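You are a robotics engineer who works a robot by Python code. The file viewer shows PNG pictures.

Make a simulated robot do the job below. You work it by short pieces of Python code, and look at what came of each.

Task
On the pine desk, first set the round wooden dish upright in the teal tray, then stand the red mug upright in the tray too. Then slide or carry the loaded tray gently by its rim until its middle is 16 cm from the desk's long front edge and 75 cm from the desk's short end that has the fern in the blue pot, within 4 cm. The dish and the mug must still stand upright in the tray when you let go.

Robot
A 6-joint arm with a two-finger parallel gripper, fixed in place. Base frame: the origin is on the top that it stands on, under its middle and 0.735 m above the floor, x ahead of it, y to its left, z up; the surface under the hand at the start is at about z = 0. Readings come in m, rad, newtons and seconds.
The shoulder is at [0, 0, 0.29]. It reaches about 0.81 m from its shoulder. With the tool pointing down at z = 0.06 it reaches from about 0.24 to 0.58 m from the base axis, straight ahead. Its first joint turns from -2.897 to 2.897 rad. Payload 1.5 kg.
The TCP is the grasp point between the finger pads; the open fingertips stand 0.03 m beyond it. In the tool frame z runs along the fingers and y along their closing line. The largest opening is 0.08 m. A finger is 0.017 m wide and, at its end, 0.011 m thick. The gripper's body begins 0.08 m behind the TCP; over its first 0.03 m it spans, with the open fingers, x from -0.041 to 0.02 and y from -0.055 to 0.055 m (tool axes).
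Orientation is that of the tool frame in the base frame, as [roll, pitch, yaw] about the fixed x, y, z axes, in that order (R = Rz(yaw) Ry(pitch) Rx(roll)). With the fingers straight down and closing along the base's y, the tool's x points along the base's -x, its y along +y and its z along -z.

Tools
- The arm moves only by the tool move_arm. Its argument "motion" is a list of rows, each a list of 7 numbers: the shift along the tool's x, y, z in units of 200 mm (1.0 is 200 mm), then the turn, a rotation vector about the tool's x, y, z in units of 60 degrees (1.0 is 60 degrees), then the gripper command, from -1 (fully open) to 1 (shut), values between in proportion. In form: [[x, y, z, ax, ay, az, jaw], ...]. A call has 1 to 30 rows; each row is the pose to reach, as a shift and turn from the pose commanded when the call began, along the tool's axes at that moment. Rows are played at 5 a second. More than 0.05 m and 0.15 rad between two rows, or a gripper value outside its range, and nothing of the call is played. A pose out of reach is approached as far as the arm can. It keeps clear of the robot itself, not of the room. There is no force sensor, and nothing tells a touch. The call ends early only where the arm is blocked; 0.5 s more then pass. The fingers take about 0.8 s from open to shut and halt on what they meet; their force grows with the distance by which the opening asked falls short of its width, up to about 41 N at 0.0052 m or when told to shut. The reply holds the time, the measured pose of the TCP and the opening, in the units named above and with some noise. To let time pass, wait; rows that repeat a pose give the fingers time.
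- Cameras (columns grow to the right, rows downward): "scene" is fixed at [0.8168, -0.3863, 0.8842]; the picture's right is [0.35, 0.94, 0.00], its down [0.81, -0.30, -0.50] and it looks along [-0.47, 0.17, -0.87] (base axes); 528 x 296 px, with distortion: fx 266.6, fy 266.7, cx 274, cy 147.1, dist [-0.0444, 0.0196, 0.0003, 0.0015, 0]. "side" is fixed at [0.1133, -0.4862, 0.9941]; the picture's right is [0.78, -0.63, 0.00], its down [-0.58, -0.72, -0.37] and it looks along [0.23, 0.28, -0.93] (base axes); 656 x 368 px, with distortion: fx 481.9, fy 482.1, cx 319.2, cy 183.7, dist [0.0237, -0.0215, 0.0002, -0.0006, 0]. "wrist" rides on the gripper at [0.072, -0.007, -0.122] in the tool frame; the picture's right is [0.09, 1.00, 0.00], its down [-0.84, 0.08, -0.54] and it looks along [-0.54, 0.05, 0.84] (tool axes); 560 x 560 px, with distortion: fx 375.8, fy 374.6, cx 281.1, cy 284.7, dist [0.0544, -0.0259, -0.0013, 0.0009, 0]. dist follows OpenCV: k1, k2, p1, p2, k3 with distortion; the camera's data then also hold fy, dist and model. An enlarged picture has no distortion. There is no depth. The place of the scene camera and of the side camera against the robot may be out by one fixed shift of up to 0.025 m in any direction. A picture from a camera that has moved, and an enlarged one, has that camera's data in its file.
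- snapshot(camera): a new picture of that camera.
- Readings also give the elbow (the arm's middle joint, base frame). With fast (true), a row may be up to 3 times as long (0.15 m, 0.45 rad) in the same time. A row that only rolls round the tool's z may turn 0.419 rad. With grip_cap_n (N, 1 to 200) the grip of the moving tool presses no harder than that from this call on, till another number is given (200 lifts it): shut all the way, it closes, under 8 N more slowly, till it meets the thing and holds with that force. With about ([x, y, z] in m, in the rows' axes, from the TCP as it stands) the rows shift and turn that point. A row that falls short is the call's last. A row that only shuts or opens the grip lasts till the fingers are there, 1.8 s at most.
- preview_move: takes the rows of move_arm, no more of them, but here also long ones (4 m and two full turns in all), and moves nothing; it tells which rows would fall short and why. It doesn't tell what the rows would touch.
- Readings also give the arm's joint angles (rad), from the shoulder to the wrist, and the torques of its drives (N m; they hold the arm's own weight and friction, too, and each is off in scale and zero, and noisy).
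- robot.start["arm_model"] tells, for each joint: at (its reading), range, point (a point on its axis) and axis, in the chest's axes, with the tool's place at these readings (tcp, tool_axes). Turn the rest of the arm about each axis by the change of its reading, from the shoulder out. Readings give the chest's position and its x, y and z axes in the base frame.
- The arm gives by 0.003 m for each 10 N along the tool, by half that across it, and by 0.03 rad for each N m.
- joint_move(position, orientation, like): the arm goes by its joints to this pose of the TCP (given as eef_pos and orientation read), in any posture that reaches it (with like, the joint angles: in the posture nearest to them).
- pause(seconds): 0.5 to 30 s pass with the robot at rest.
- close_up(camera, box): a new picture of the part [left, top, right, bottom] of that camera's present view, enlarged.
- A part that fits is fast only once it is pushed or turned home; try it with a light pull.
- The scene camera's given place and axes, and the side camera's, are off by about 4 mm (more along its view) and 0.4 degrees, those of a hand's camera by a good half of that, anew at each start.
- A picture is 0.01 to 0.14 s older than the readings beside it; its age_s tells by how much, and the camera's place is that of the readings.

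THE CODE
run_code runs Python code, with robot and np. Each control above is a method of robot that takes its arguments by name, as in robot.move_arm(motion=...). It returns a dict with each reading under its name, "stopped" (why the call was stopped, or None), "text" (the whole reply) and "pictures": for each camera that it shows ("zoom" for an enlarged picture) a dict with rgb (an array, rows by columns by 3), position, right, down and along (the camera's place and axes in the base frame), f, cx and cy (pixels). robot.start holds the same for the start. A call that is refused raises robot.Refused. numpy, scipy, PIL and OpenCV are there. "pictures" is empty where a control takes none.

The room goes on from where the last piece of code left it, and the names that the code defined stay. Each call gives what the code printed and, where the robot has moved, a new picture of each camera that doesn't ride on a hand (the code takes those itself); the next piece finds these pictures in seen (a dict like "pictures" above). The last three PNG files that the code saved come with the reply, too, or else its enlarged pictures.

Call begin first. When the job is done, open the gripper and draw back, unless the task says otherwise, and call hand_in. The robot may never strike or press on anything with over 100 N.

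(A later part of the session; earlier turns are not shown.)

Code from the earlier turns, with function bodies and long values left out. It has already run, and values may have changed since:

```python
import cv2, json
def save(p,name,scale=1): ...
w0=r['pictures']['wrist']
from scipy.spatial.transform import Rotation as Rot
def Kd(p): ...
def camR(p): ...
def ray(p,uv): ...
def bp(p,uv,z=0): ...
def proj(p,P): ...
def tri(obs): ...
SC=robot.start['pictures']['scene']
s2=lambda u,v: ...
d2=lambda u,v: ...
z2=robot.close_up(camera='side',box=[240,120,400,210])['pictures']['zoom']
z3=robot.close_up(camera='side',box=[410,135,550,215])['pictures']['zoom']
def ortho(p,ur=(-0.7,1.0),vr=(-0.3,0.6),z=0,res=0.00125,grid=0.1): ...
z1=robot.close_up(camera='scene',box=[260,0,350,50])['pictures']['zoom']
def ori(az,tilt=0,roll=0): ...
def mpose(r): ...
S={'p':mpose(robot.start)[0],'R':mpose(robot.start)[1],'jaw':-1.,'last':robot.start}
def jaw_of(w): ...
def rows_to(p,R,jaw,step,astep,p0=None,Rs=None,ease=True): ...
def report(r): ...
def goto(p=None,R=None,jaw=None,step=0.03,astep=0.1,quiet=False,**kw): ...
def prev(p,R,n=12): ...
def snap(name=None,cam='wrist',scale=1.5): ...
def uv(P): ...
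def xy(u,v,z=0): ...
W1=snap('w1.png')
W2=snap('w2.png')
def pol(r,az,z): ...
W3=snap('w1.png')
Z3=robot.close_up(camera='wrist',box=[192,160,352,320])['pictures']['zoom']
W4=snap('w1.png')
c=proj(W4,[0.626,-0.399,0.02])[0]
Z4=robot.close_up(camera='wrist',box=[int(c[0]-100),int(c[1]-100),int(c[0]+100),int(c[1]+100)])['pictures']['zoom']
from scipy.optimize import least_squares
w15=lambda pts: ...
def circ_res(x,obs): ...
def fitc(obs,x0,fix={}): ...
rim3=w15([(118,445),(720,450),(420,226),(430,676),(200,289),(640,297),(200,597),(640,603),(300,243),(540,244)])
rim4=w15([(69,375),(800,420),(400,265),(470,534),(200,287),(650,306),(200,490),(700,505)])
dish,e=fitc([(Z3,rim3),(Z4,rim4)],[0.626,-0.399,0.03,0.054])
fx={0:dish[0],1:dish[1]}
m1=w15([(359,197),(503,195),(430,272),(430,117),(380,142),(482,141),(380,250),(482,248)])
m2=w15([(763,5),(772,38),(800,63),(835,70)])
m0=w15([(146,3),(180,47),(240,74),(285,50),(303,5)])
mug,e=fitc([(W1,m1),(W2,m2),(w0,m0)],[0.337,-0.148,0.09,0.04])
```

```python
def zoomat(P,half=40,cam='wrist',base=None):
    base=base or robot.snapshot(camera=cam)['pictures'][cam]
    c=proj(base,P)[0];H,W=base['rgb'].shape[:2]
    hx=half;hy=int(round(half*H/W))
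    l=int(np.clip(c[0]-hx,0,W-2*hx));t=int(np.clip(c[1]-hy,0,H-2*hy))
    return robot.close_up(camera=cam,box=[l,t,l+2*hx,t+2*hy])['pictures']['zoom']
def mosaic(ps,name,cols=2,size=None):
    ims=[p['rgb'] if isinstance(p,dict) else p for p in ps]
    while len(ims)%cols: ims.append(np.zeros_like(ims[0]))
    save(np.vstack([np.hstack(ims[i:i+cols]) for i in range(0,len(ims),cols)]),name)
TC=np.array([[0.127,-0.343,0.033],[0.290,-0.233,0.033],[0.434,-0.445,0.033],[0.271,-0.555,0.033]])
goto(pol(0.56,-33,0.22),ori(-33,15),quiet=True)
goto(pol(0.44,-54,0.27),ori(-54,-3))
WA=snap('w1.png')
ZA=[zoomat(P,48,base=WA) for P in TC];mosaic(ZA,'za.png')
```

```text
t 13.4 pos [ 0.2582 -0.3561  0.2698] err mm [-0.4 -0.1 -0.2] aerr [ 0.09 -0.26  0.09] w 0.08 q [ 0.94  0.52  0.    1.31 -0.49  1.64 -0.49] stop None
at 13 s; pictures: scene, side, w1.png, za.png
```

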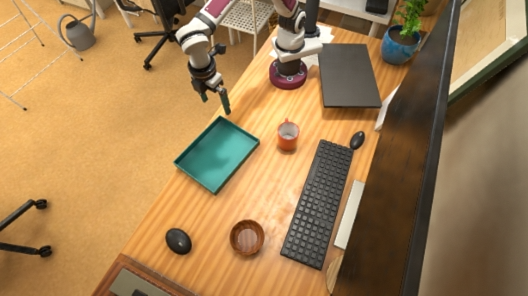

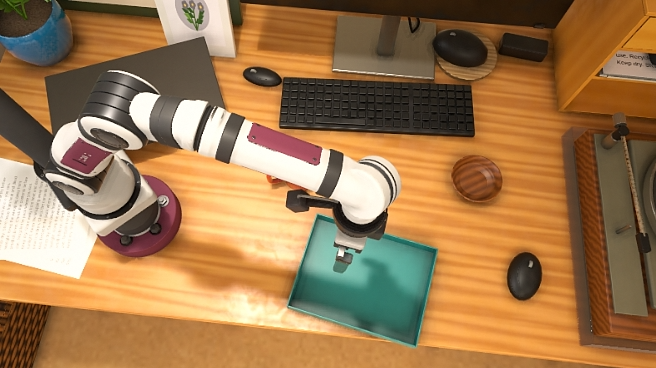

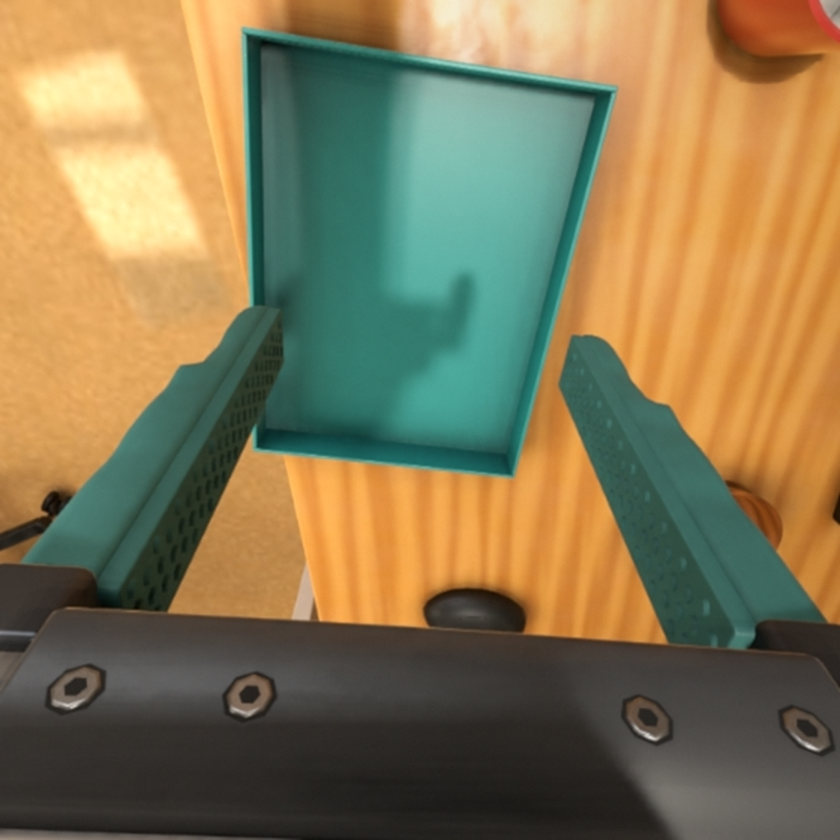

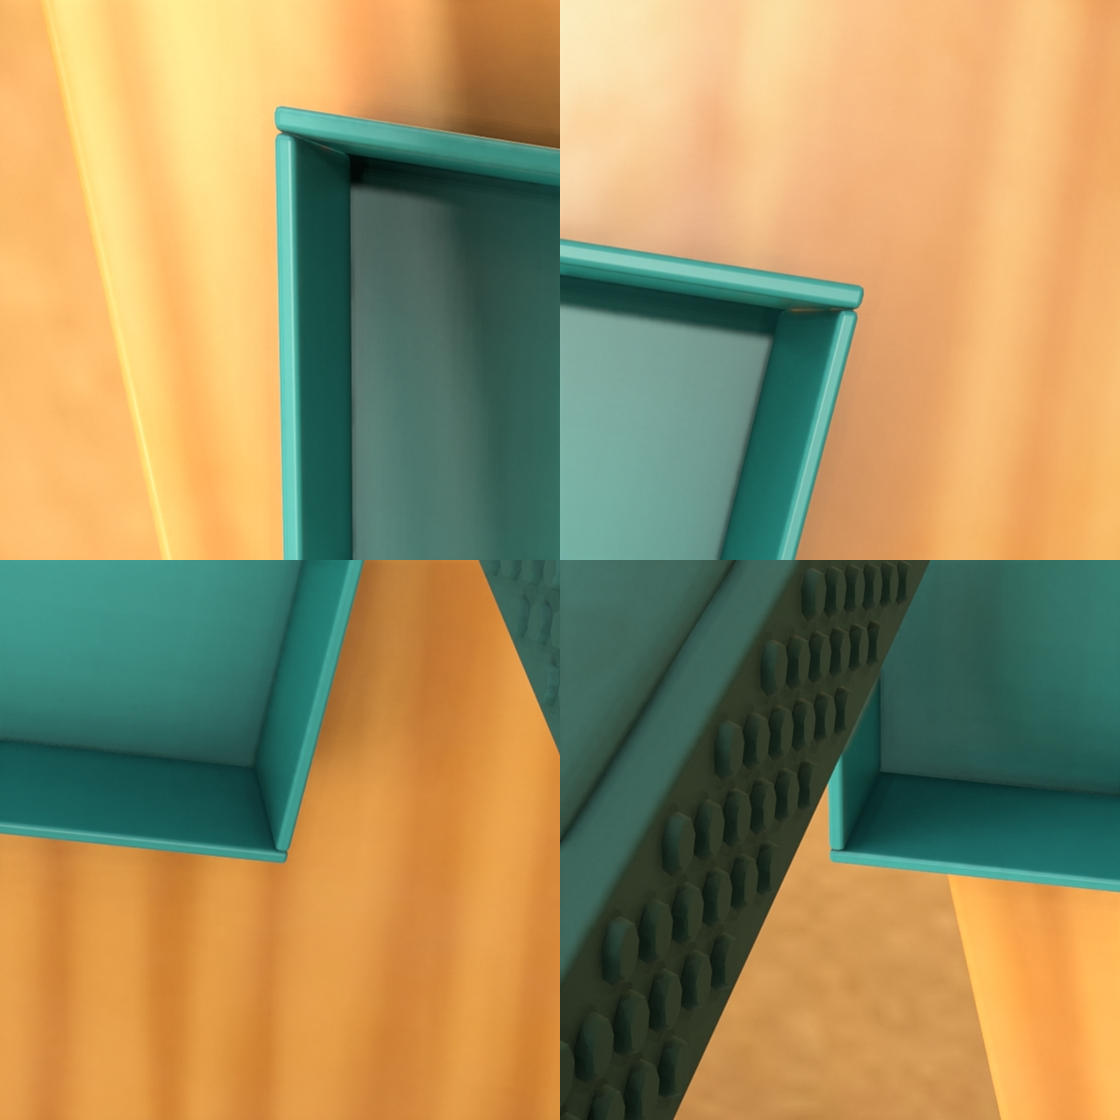

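```python
pp=xy(0.48,-0.10,0.27)
print(prev(pp,ori(-54,0,-90)))
goto(pp,ori(-54,0,-90))
WB=snap('w1.png')
ZB=[zoomat(P,48,base=WB) for P in TC];mosaic(ZB,'za.png')
```

```text
every row is in reach
t 17.2 pos [ 0.2712 -0.4092  0.2691] err mm [ 0.2 -0.6 -0.9] aerr [-0.04  0.11  0.19] w 0.08 q [ 0.98  0.67  0.    1.05 -0.52  1.71 -2.14] stop None
at 17 s; pictures: scene, side, w1.png, za.png
```

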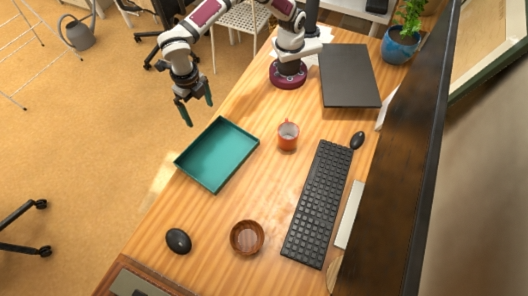

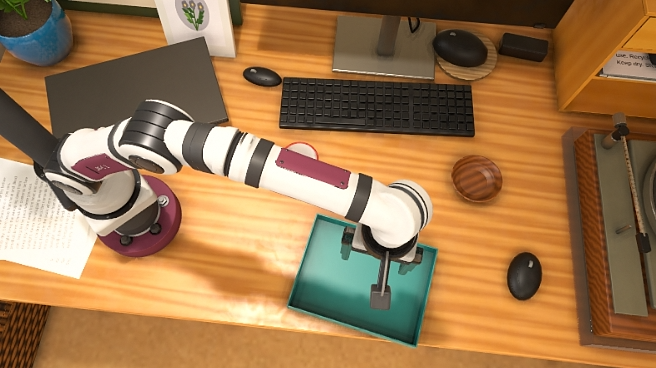

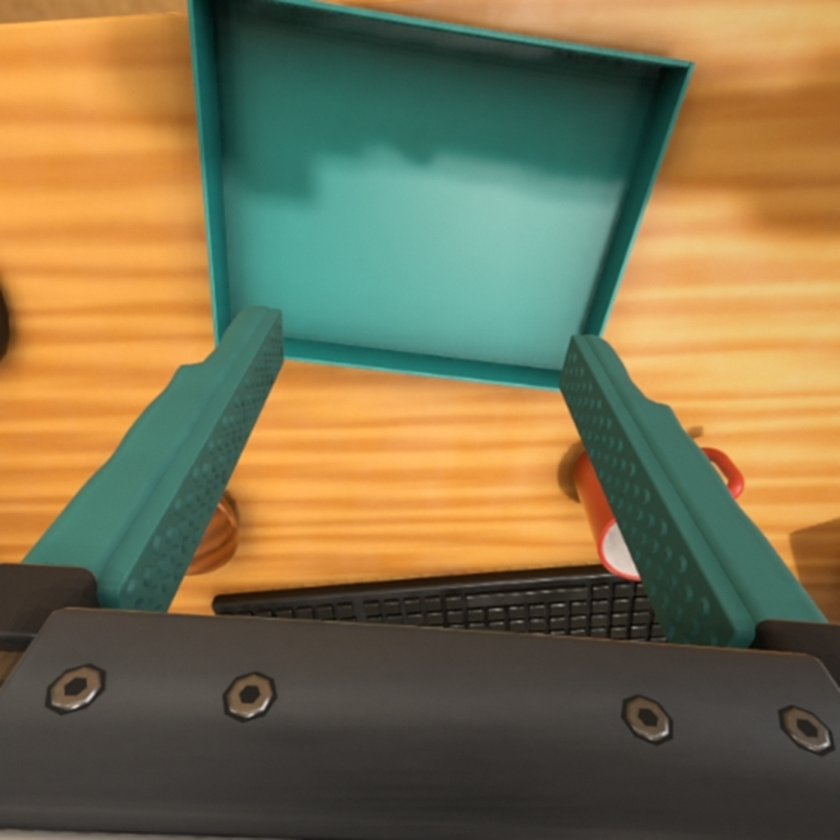

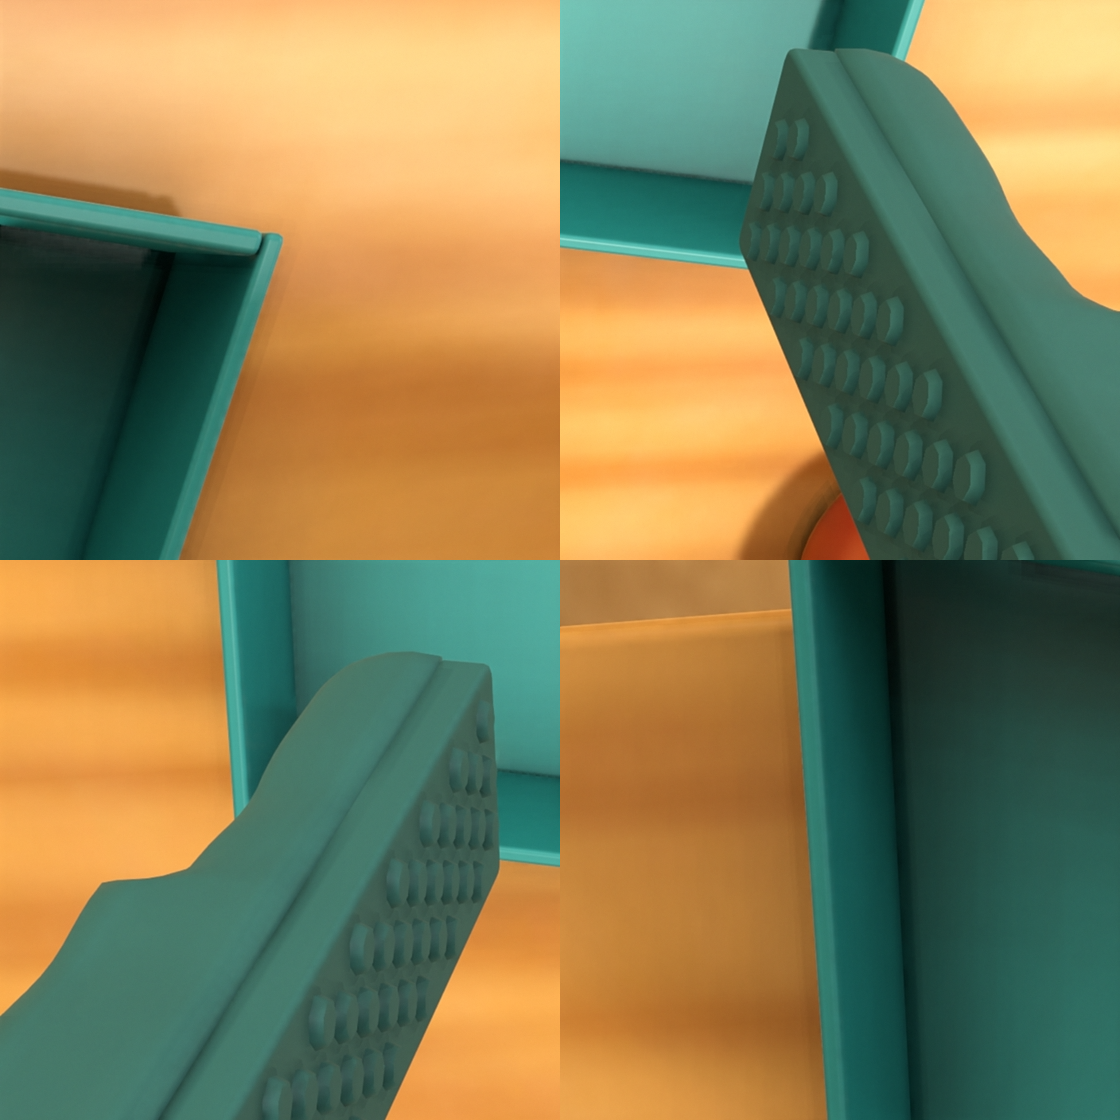

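```python
RB=mpose(S['last'])
goto(xy(0.48,-0.19,0.25),ori(-54,0,-90))
WC=snap()
ZC=[zoomat(P,48,base=WC) for P in TC];mosaic(ZC,'za.png')
goto(xy(0.25,-0.25,0.25),ori(-80,0,0))
sc=snap(cam='scene');sd=snap(cam='side')
off=np.array([0.016,-0.013,-0.005])
ZS=[zoomat(P+off,44,'scene',sc) for P in TC];mosaic(ZS,'zs.png')
ZD=[zoomat(P+off,55,'side',sd) for P in TC];mosaic(ZD,'zd.png')
```

```text
t 18.9 pos [ 0.2085 -0.473   0.2482] err mm [ 0.8 -0.4 -1.8] aerr [-0.01  0.07  0.02] w 0.08 q [ 1.16  0.8   0.    0.89 -0.54  1.75 -2.33] stop None
t 23.8 pos [ 0.0019 -0.3533  0.2511] err mm [-0.1  0.2  1.1] aerr [ 0.06 -0.32 -0.19] w 0.08 q [ 1.57  0.21  0.    1.84 -0.35  1.29 -0.53] stop None
at 24 s; pictures: scene, side, za.png, zs.png, zd.png
```

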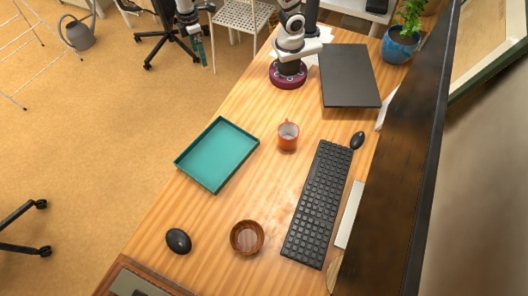

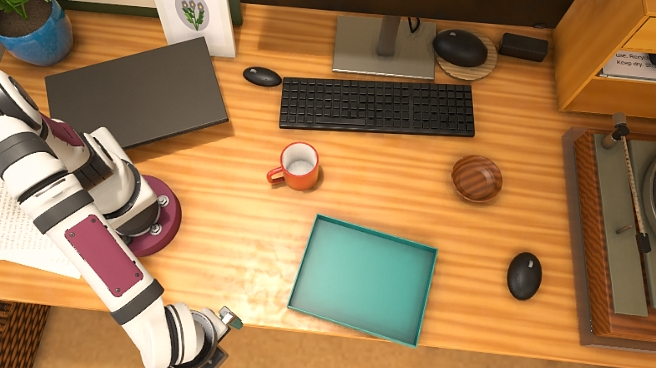

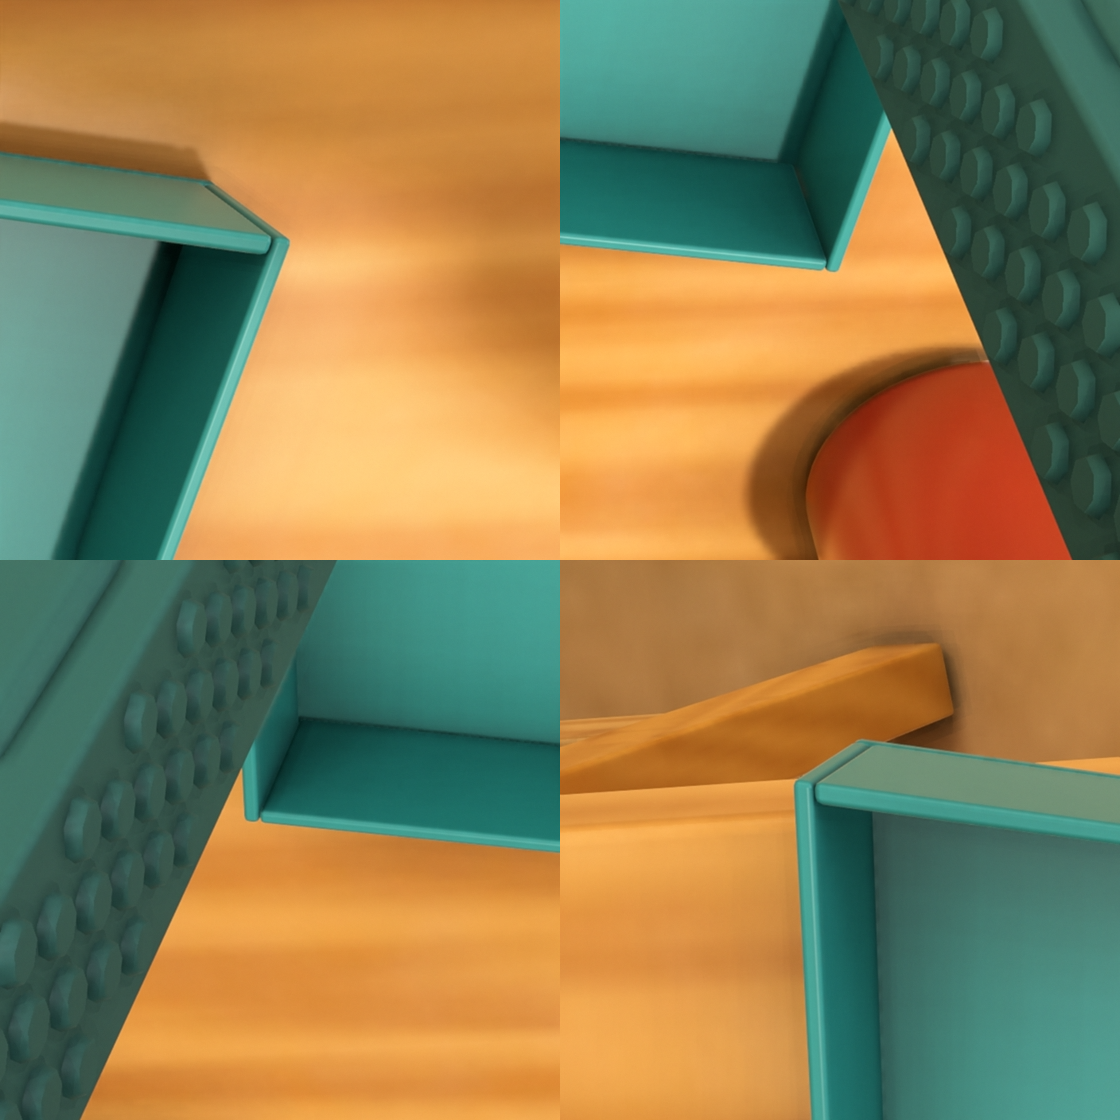

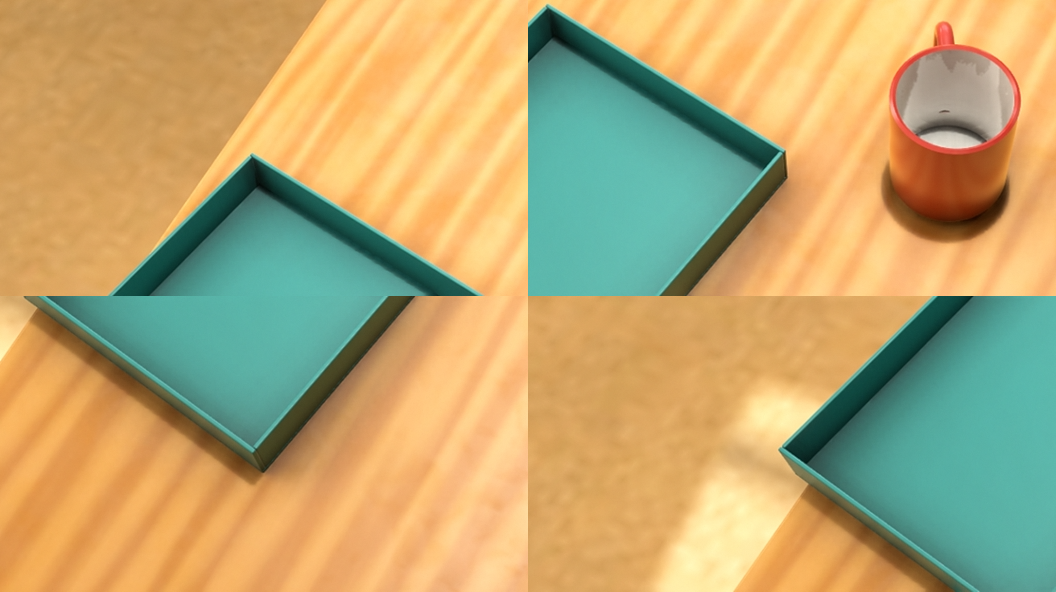

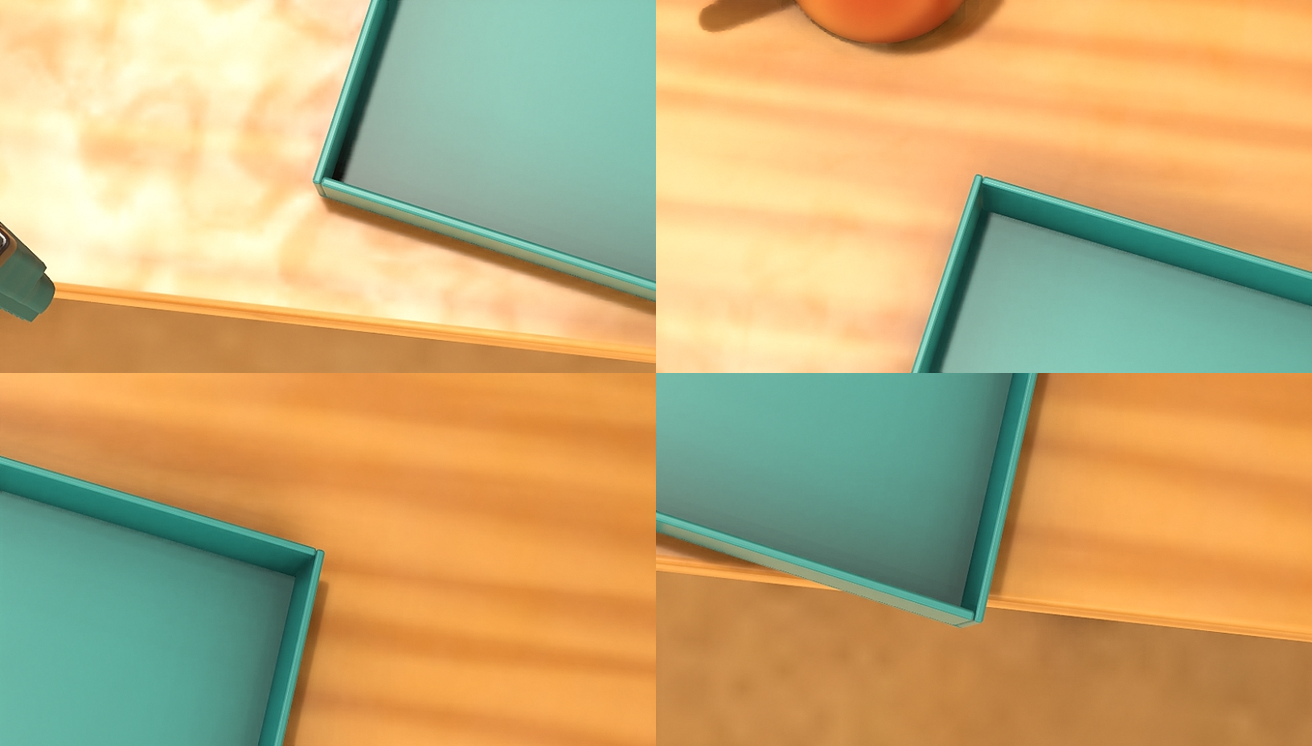

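```python
def adj(p,kind,x):
    q=dict(p);R=camR(p);pos=np.array(p['position'],float)
    if kind=='w':
        dR=R@Rot.from_rotvec(x[3:6]).as_matrix();pos=pos+R@x[0:3]
    elif kind=='s':
        dR=R@Rot.from_rotvec(x[9:12]).as_matrix();pos=pos+x[6:9]+x[18:21]
    else:
        dR=R@Rot.from_rotvec(x[15:18]).as_matrix();pos=pos+x[12:15]+x[18:21]
    q['position']=pos;q['right'],q['down'],q['along']=dR.T
    return q
def traypts(t):
    cx,cy,a,L,Wd,h,zf,th=t
    ex=np.array([np.cos(a),np.sin(a),0]);ey=np.array([-np.sin(a),np.cos(a),0]);c=np.array([cx,cy,0])
    d={}
    for i,(sx,sy) in enumerate([(-1,-1),(-1,1),(1,1),(1,-1)]):
        b=c+sx*L/2*ex+sy*Wd/2*ey
        d['B%d'%i]=b;d['T%d'%i]=b+[0,0,h];d['F%d'%i]=b-sx*th*ex-sy*th*ey+[0,0,zf]
    return d
OB=[(ZA[0],'w','T0',(276,106)),(ZA[0],'w','F0',(350,156)),(ZA[1],'w','T1',(304,288)),(ZA[1],'w','F1',(219,311)),(ZA[2],'w','T2',(287,302)),(ZA[2],'w','F2',(254,208)),(ZA[3],'w','T3',(271,302)),(ZA[3],'w','F3',(321,213)),
(ZB[0],'w','T0',(284,235)),(ZC[0],'w','T0',(290,240)),(ZC[0],'w','B0',(214,181)),(ZC[1],'w','T1',(278,272)),(ZC[1],'w','F1',(232,163)),(ZC[2],'w','T2',(245,261)),(ZC[2],'w','F2',(299,157)),(ZC[3],'w','T3',(234,222)),(ZC[3],'w','B3',(300,180)),
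(W1,'w','T1',w15((263,177))),(W1,'w','B1',w15((272,169))),(W1,'w','T2',w15((103,440))),(W3,'w','T2',w15((115,170))),(W3,'w','B2',w15((138,143))),(W2,'w','T0',w15((253,41))),(W2,'w','T1',w15((598,96))),(W2,'w','T2',w15((503,451))),
(ZS[0],'s','T0',(251,154)),(ZS[0],'s','F0',(258,187)),(ZS[1],'s','T1',(258,151)),(ZS[1],'s','B1',(260,178)),(ZS[2],'s','T2',(254,157)),(ZS[2],'s','B2',(264,176)),(ZS[3],'s','T3',(250,154)),
(ZD[0],'d','T0',(313,183)),(ZD[0],'d','B0',(319,196)),(ZD[1],'d','T1',(320,174)),(ZD[1],'d','F1',(332,212)),(ZD[2],'d','T2',(325,178)),(ZD[2],'d','F2',(294,204)),(ZD[3],'d','T3',(326,251))]
def toolpts(p,Rp,loc): return Rp[0]+Rp[1]@np.array(loc)
prior=np.r_[[0.0025]*3,[np.radians(.25)]*3,[0.004]*3,[np.radians(.4)]*3,[0.004]*3,[np.radians(.4)]*3,[0.015]*3]
def cres(p,pts,c):
    b=bp(p,pts,c[2]);d=b[:,:2]-c[:2];n=np.linalg.norm(d,axis=1)
    Q=np.c_[c[:2]+d/n[:,None]*c[3],np.full(len(n),c[2])]
    tg=np.c_[-d[:,1],d[:,0],0*n]/n[:,None]
    q=proj(p,Q);q2=proj(p,Q+tg*1e-4);t=q2-q;t/=np.linalg.norm(t,axis=1,keepdims=True)
    e=np.array(pts)-q
    return (e[:,0]*t[:,1]-e[:,1]*t[:,0])/p['f']
CO=[('dish',Z3,'w',rim3),('dish',Z4,'w',rim4),('dish',z3,'d',np.array([(195,205),(433,215),(302,94),(325,313),(230,121),(400,136),(405,283),(235,279)],float)),
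('mug',W1,'w',m1),('mug',w0,'w',m0),('mug',z2,'d',np.array([(163,165),(322,162),(243,91),(240,236),(188,113),(300,112),(298,215),(186,216)],float)),('mug',ZS[1],'s',np.array([(889-528,98),(1021-528,100),(955-528,44),(955-528,154)],float))]
def res(y,verbose=False):
    x=y[:21];d=traypts(y[21:29]);C={'dish':y[29:33],'mug':y[33:37]}
    out=list(x/prior)
    for p,k,n,o in OB:
        e=(proj(adj(p,k,x),d[n])[0]-o)/p['f']/(0.003 if k=='w' else 0.001)
        if verbose: print(k,n,np.round(e,1),end='; ')
        out+=list(e)
    for n,p,k,pts in CO:
        e=cres(adj(p,k,x),pts,C[n])/(0.004 if k=='w' else 0.0015);out+=list(e)
        if verbose: print('\n',n,k,np.round(e,1),end='')
    return np.array(out)
y0=np.r_[np.zeros(21),0.28,-0.395,np.radians(-56),0.26,0.2,0.03,0.003,0.003,dish,mug]
r=least_squares(res,y0,x_scale=0.003);Y=r.x;res(Y,True);X=Y[:21]
print('\n',X.reshape(-1,3));print('tray',Y[21:29],np.degrees(Y[23]),'dish',Y[29:33],'mug',Y[33:37])
print('chair legs',uv(bp(adj(SC,'s',X),[(214,73),(256,55)],-0.735)),uv(bp(adj(SC,'s',X),[(212,20),(256,33),(275,7)],-0.28)))
for p,o in [(ZB[1],(230,48)),(ZB[1],(179,245)),(ZB[2],(491,104)),(ZB[2],(499,308))]:
    q=adj(p,'w',X);v=RB[1].T@ray(q,o)[0];c=RB[1].T@(q['position']-RB[0]);print('tip at z=.03',c+v*(0.03-c[2])/v[2])
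```

```text
w T0 [ 0.2 -0.1]; w F0 [0.5 0.1]; w T1 [-0.2 -0.1]; w F1 [-0.3  0.1]; w T2 [-0.4 -0.7]; w F2 [-0.3 -0.8]; w T3 [-0. -1.]; w F3 [ 0.3 -0.9]; w T0 [ 1.1 -2. ]; w T0 [-0.4  0.5]; w B0 [-0.2  1. ]; w T1 [-0.7  0.1]; w F1 [-0.2  0.7]; w T2 [ 0.  -0.2]; w F2 [0.1 0.6]; w T3 [0.3 0. ]; w B3 [-0.4  0.3]; w T1 [-0.7  0.3]; w B1 [ 0.6 -0.1]; w T2 [0.6 1.6]; w T2 [0.2 0.5]; w B2 [ 1.1 -0.4]; w T0 [-0.9  0.2]; w T1 [-0.3  0.3]; w T2 [-0.1  1.1]; s T0 [0.5 0.2]; s F0 [ 1.  -1.1]; s T1 [-0.5  0.1]; s B1 [-0.6 -0.4]; s T2 [-0.3  0.2]; s B2 [-0.1  0.5]; s T3 [0.4 0.3]; d T0 [ 0.2 -0. ]; d B0 [ 0.2 -0.2]; d T1 [0.6 0.4]; d F1 [-1.4 -0.3]; d T2 [-0.1  0.6]; d F2 [0.1 0.6]; d T3 [-0.3  0.1]; 
 dish w [ 0.2 -0.1  0.3 -0.4  0.2 -0.5  0.   0.4  0.6 -0.3]
 dish w [ 0.2 -0.  -0.4 -0.3  0.2 -0.  -0.3 -0. ]
 dish d [-0.4  0.1  0.1 -0.2  0.9 -0.2  0.  -0.8]
 mug w [ 0.4 -0.   0.2 -0.1  0.7  0.4  0.3  0.3]
 mug w [-0.6  0.5 -0.2  0.2  0.3]
 mug d [-0.5 -0.  -0.3 -0.2 -0.  -0.3 -0.2 -0.5]
 mug s [-0.2 -0.4 -0.2 -0.3]
 [[-0.0023  0.0011  0.0042]
 [-0.0034  0.001  -0.0012]
 [-0.0003  0.001  -0.0006]
 [ 0.0055  0.0097  0.0041]
 [-0.0005 -0.0007  0.0006]
 [ 0.0003  0.0009  0.0021]
 [-0.0125  0.0044 -0.0003]]
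tray [ 0.2825 -0.3996 -0.979   0.2586  0.1992  0.0325  0.0032  0.0033] -56.09170651731281 dish [ 0.6113 -0.3912  0.0305  0.0546] mug [ 0.3268 -0.1373  0.088   0.0396]
chair legs [[-0.4846 -0.8291]
 [-0.8272 -0.6013]] [[-0.561  -0.7943]
 [-0.5562 -0.445 ]
 [-0.8853 -0.4482]]
tip at z=.03 [0.0075 0.0397 0.03  ]
tip at z=.03 [-0.0089  0.0396  0.03  ]
tip at z=.03 [ 0.0077 -0.0418  0.03  ]
tip at z=.03 [-0.0084 -0.0418  0.03  ]
at 24 s; pictures: none, as the robot has not moved
```

```python
A=lambda p,k='w':adj(p,k,X)
goto(pol(0.34,-112,0.30),ori(-112,0,40),quiet=True)
print(prev(pol(0.35,-140,0.32),ori(-140,0,95)))
goto(pol(0.35,-140,0.32),ori(-140,0,95))
WE=snap('w1.png')
save(ortho(A(WE),(-0.6,0.1),(-0.35,0.3),res=0.0008,grid=0.05),'o1.png')
```

```text
every row is in reach
t 30.9 pos [-0.2674 -0.2261  0.3209] err mm [ 0.7 -1.1  0.9] aerr [-0.24 -0.06  0.17] w 0.08 q [ 2.45  0.14  0.    1.67 -0.47  1.59  1.18] stop None
at 31 s; pictures: scene, side, w1.png, o1.png
```

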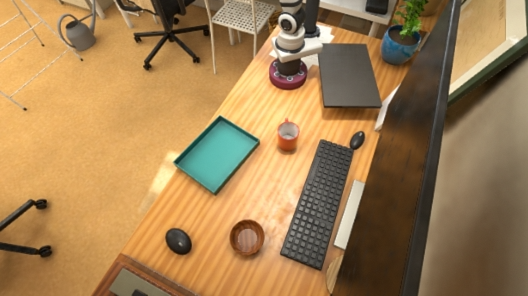

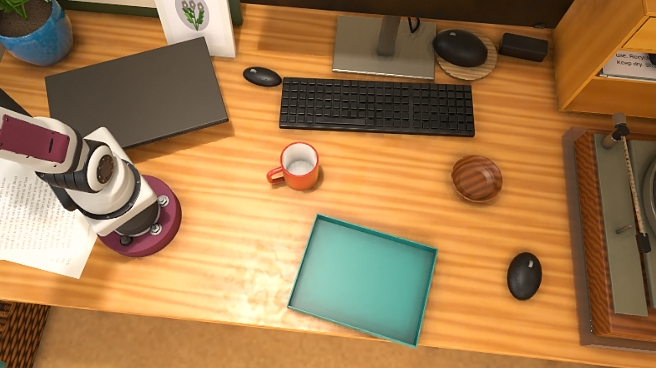

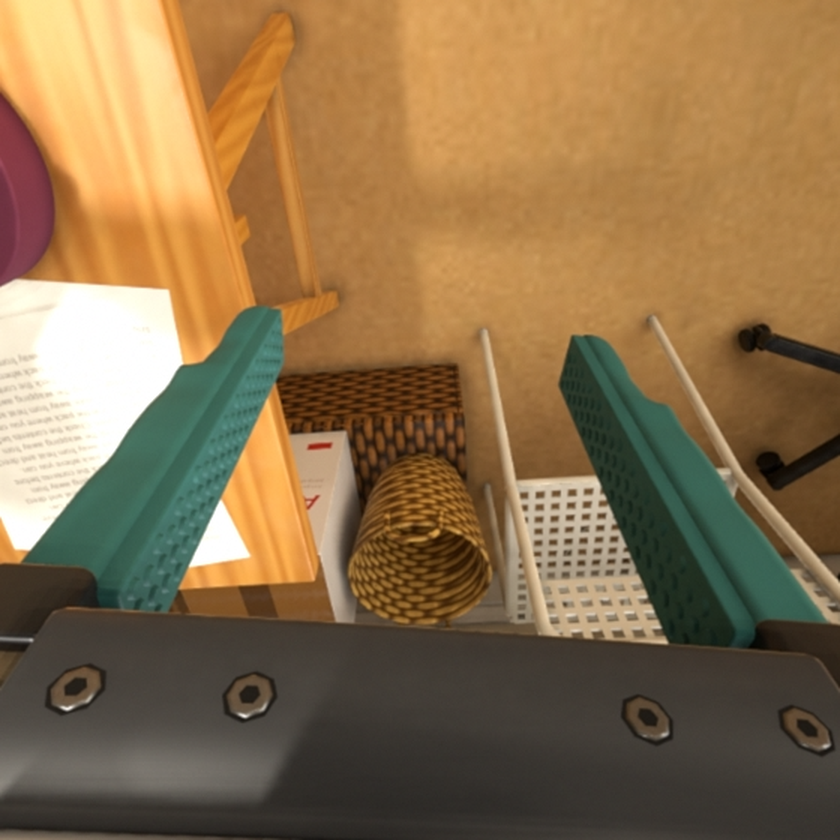

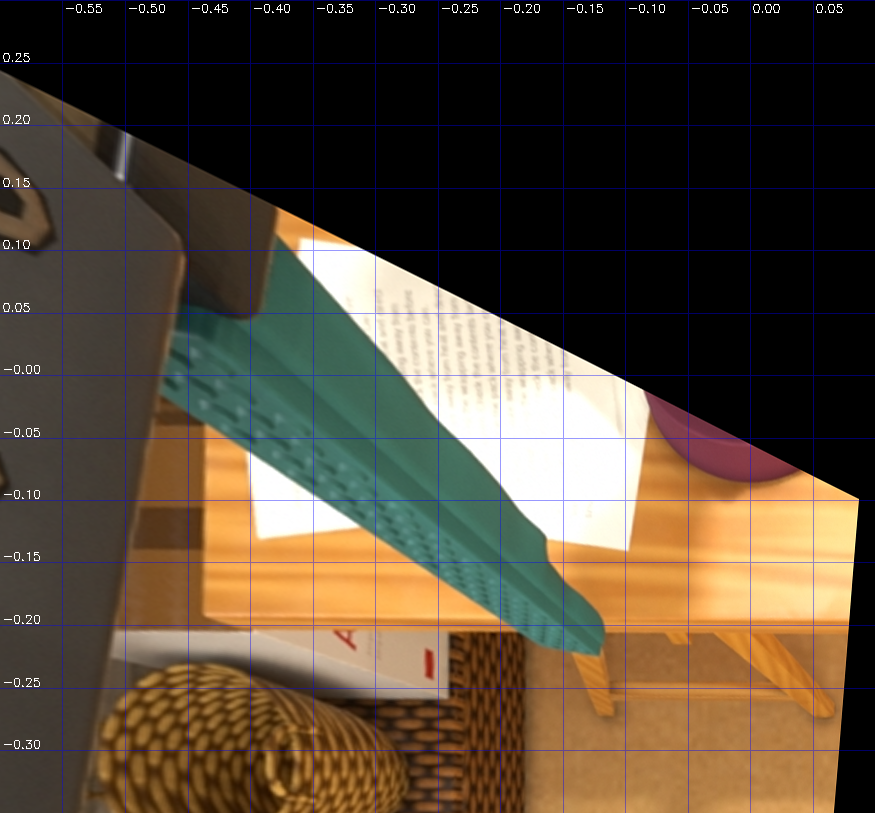

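```python
ZE=zoomat(xy(-0.437,-0.19),48,base=WE);save(ZE,'z1.png')
print('scene end',uv(bp(A(z1,'s'),(np.array([(665,257),(850,311),(1015,353)])+.5)/2-.5)))
print('scene front',uv(bp(A(z1,'s'),(np.array([(222,275),(120,425),(5,585)])+.5)/2-.5)),uv(bp(A(ZS[0],'s'),[(327,0),(160,245)])),uv(bp(A(ZS[3],'s'),[(806-528,485-296),(735-528,590-296)])))
print('wrist front',uv(bp(A(ZA[0]),[(47,0),(165,555)])),uv(bp(A(ZA[3]),[(389,316),(439,556)])),uv(bp(A(ZB[3]),[(0,72),(228,54)])))
print('side front',uv(bp(A(ZD[0],'d'),[(60,285),(650,350)])),uv(bp(A(ZD[3],'d'),[(340,597-373),(650,630-373)])))
goto(pol(0.34,-105,0.30),ori(-105,0,20),quiet=True)
goto(pol(0.36,-70,0.28),ori(-70,0,0),quiet=True)
goto(pol(0.52,-36,0.22),ori(-36,15,0))
dish=Y[29:33].copy();mug=Y[33:37].copy();tray=Y[21:29].copy()
dr=np.hypot(*dish[:2]);daz=np.degrees(np.arctan2(dish[1],dish[0]));print(dr,daz)
def dishgrasp(tilt,roll,ztip=0.014):
    rw=0.0546-0.0016-(0.0305-ztip)*np.tan(np.radians(25))
    tip=pol(dr-rw,daz,ztip);R=ori(daz,tilt,roll)
    return tip-0.03*R[:,2],R
for tilt in (22,25,28):
    for roll in (90,-90):
        p,R=dishgrasp(tilt,roll);print(tilt,roll,p,prev(p,R,20), '|', prev(p-0.05*R[:,2],R,20))
```

```text
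scene end [[-0.4418 -0.0118]
 [-0.4391  0.0782]
 [-0.4409  0.1552]]
scene front [[-0.3455 -0.1933]
 [-0.2298 -0.1927]
 [-0.1147 -0.1946]] [[ 0.1676 -0.1948]
 [ 0.4082 -0.1935]] [[ 0.5926 -0.1983]
 [ 0.6688 -0.1973]]
wrist front [[ 0.3178 -0.1951]
 [ 0.3885 -0.196 ]] [[ 0.6154 -0.1974]
 [ 0.6801 -0.1984]] [[ 0.6372 -0.1966]
 [ 0.6044 -0.1965]]
side front [[ 0.2528 -0.1951]
 [ 0.4502 -0.1961]] [[ 0.5995 -0.1976]
 [ 0.7006 -0.1978]]
t 41.7 pos [ 0.4223 -0.3045  0.22  ] err mm [ 1.6  1.1 -0. ] aerr [ 0.04  0.1  -0.25] w 0.08 q [ 0.63  0.6   0.    1.38 -0.29  1.06 -0.28] stop None
0.7257326724053934 -32.62105770827409
22 90 [ 0.5636 -0.3607  0.0418] would fall short: row 20 (row 20: the arm is stretched; short by 0.005 m and 0.035 rad; no clear posture reaches the last pose from here; it does with the tool turned by [-0.14, -0.227, 0.0] rad about the base axes) | every row is in reach
22 -90 [ 0.5636 -0.3607  0.0418] would fall short: row 20 (row 20: the arm is stretched; short by 0.004 m and 0.017 rad; no clear posture reaches the last pose from here; it does with the tool turned by [-0.14, -0.227, 0.0] rad about the base axes) | every row is in reach
25 90 [ 0.5624 -0.36    0.0412] every row is in reach | every row is in reach
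25 -90 [ 0.5624 -0.36    0.0412] every row is in reach | every row is in reach
28 90 [ 0.5612 -0.3592  0.0405] every row is in reach | every row is in reach
28 -90 [ 0.5612 -0.3592  0.0405] every row is in reach | every row is in reach
at 42 s; pictures: scene, side, z1.png
```

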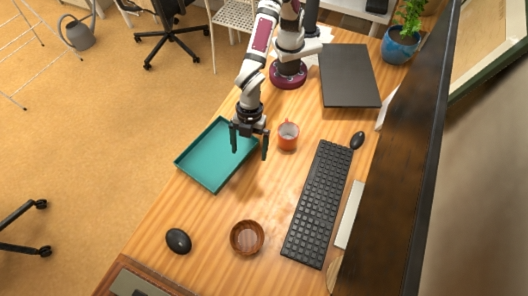

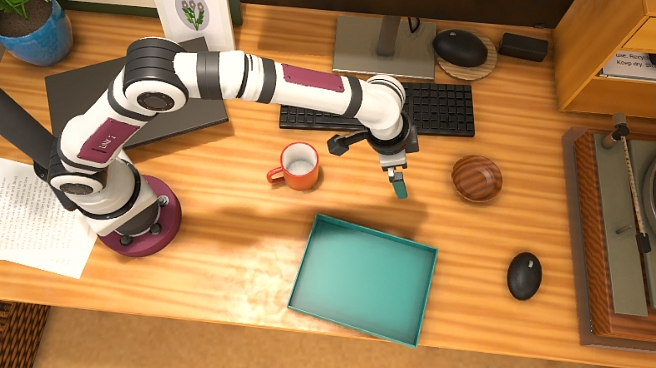

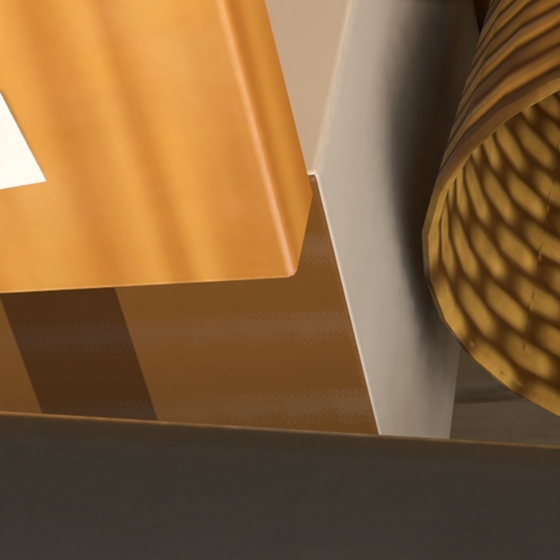

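```python
GOAL=xy(0.312,-0.0355)
pg,Rg=dishgrasp(26,90)
goto(pg-0.12*Rg[:,2],Rg,jaw=jaw_of(0.022),quiet=True)
goto(pg-0.035*Rg[:,2],Rg,step=0.02)
def mark(p,k,pts,col=(255,255,0),r=2):
    im=p['rgb'].copy()
    for q in proj(A(p,k),pts): cv2.circle(im,(int(round(q[0])),int(round(q[1]))),r,col,-1)
    return im
def circ(c,n=36):
    th=np.linspace(0,2*np.pi,n,endpoint=False);return np.c_[c[0]+c[3]*np.cos(th),c[1]+c[3]*np.sin(th),np.full(n,c[2])]
w=snap();tipg=pg+0.03*Rg[:,2]
save(mark(w,'w',circ(dish),r=1),'w1.png',1.5)
z=zoomat(S['p']+0.04*Rg[:,2],80,base=w);save(mark(z,'w',circ(dish,90),r=1),'z1.png',1.5)
z=zoomat(tipg+off+[0,0,0.02],60,'side');save(z,'z2.png',1.5)
```

```text
t 47.4 pos [ 0.5495 -0.3523  0.0722] err mm [ 0.4 -0.9 -0.2] aerr [-0.03  0.17 -0.03] w 0.0219 q [ 0.57  1.2   0.    0.83 -0.2   0.77  1.38] stop None
at 47 s; pictures: scene, side, w1.png, z1.png, z2.png
```

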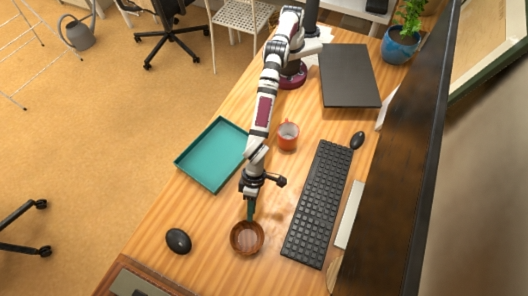

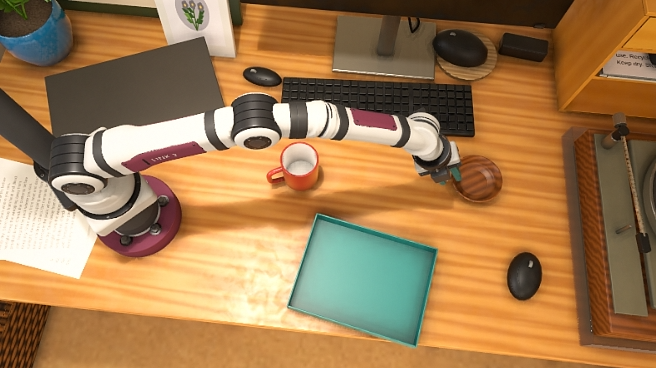

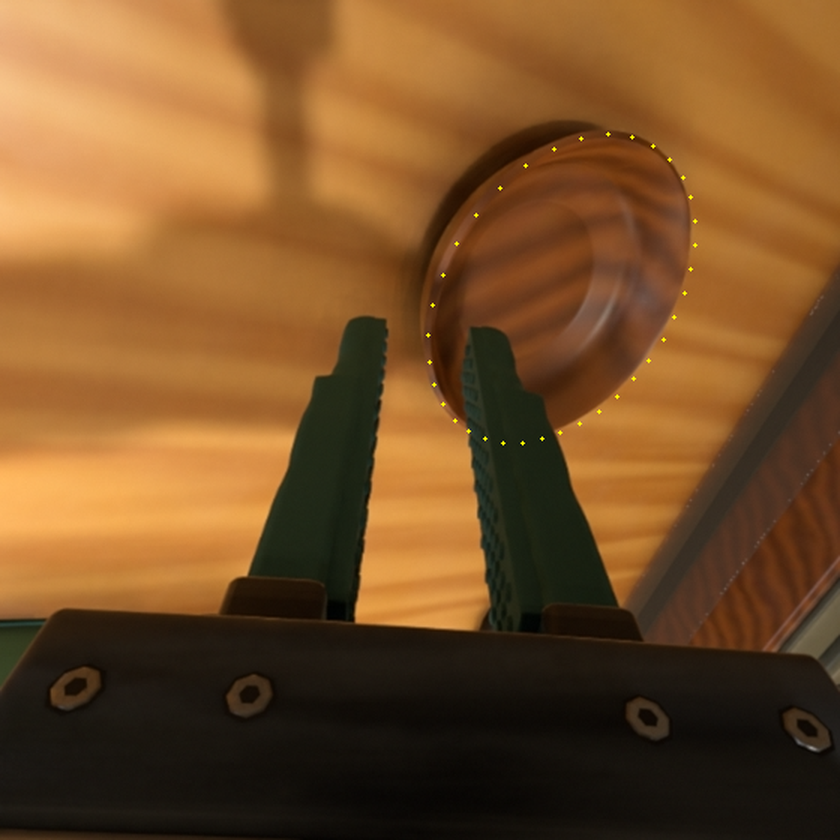

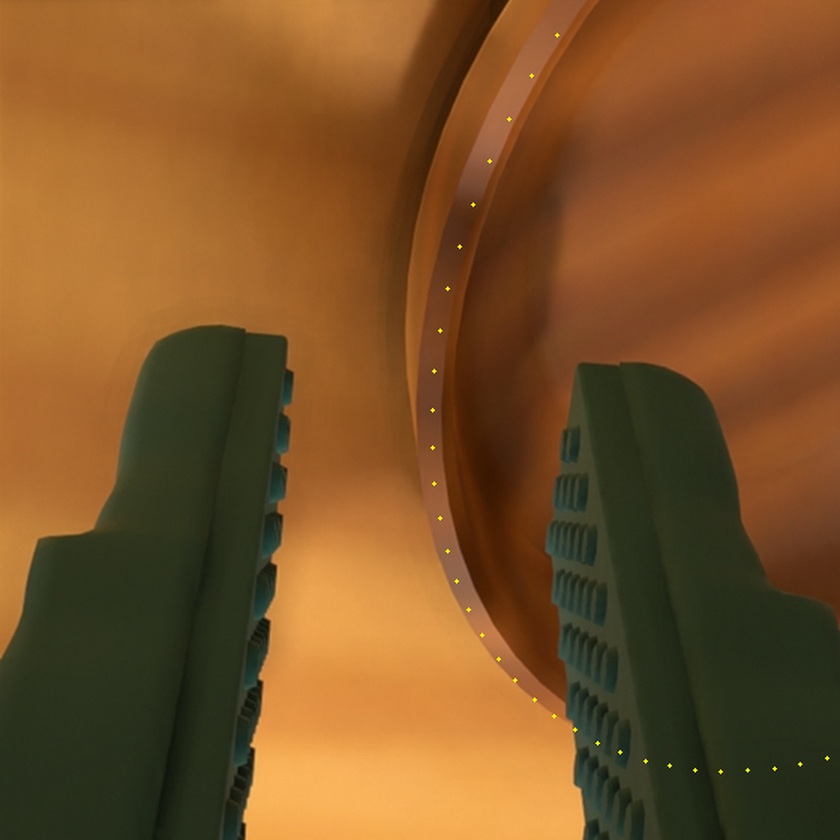

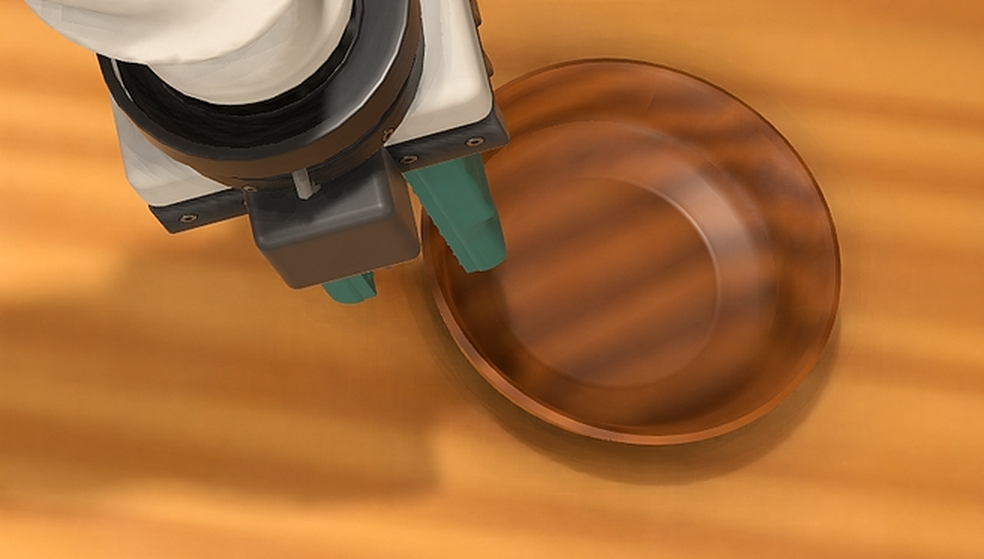

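```python
pg2=pg-0.001*Rg[:,1]
goto(pg2,Rg,step=0.006)
w=snap()
z=zoomat(S['p']+0.02*Rg[:,2],80,base=w);save(mark(z,'w',circ(dish,90),r=1),'z1.png',1.5)
print(S['last']['joint torques'])
```

```text
t 49.3 pos [ 0.5606 -0.3584  0.0407] err mm [-0.7  0.8  0.2] aerr [-0.03  0.17 -0.03] w 0.0219 q [ 0.57  1.35  0.    0.63 -0.22  0.82  1.36] stop None
[-0.66, -14.0, 0.18, -4.34, -0.02, -0.36, -0.04]
at 49 s; pictures: scene, side, z1.png
```

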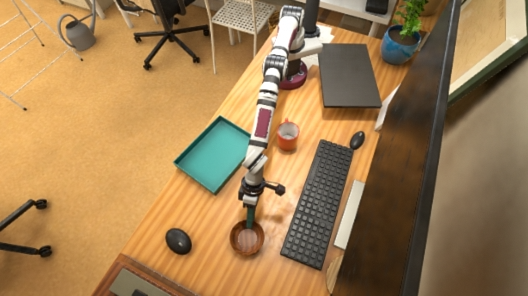

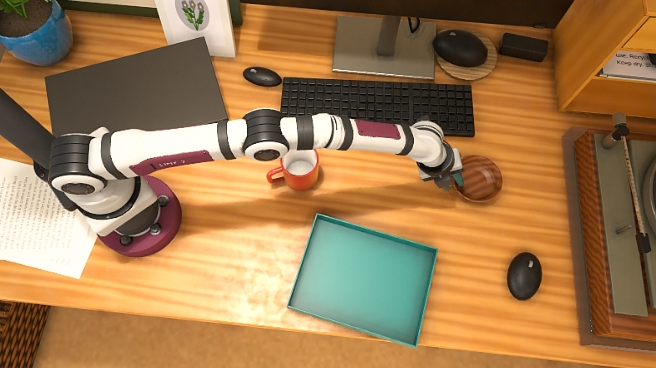

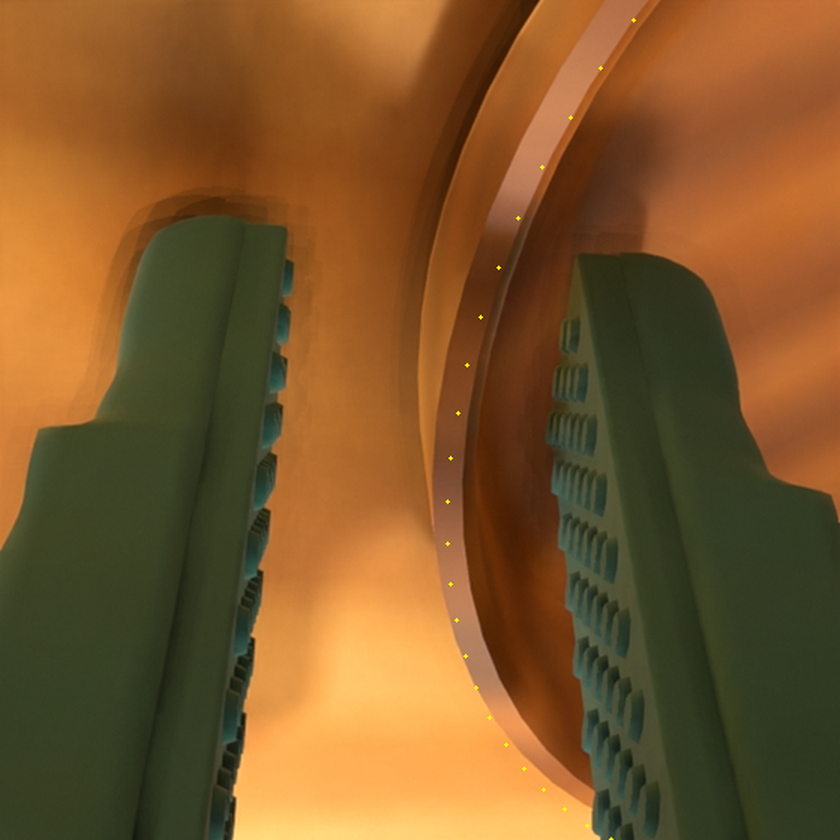

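```python
def grip(ws,**kw):
    r=robot.move_arm(motion=[[0,0,0,0,0,0,jaw_of(x)] for x in ws],**kw);S['jaw']=jaw_of(ws[-1]);S['last']=r;report(r);return r
goto(S['p']+0.0017*Rg[:,1]+0.0005*Rg[:,2],step=0.005)
grip([0.017,0.012,0.008,0.004,0,0,0],grip_cap_n=30)
PG=(S['p'].copy(),S['R'].copy())
w=snap();save(mark(w,'w',circ(dish),r=1),'w1.png',1.5)
goto(S['p']+np.array([0,0,0.03])-0.01*pol(1,daz,0),step=0.006)
w=snap();WH=w;RH=mpose(S['last'])
save(mark(w,'w',circ(dish)+S['p']-PG[0],r=1),'w2.png',1.5)
```

```text
t 50.0 pos [ 0.5627 -0.3591  0.0396] err mm [-0.   1.1 -1.2] aerr [-0.07 -0.01  0.03] w 0.0219 q [ 0.57  1.36  0.    0.61 -0.22  0.84  1.36] stop None
t 51.9 pos [ 0.5627 -0.3591  0.0395] err mm [-0.   1.1 -1.3] aerr [-0.13  0.23 -0.03] w 0.0049 q [ 0.57  1.36  0.    0.61 -0.22  0.84  1.35] stop None
t 53.8 pos [ 0.5546 -0.3541  0.0702] err mm [ 0.3  0.7 -0.6] aerr [-0.08  0.2  -0.03] w 0.0049 q [ 0.57  1.23  0.    0.77 -0.21  0.8   1.36] stop None
at 54 s; pictures: scene, side, w1.png, w2.png
```

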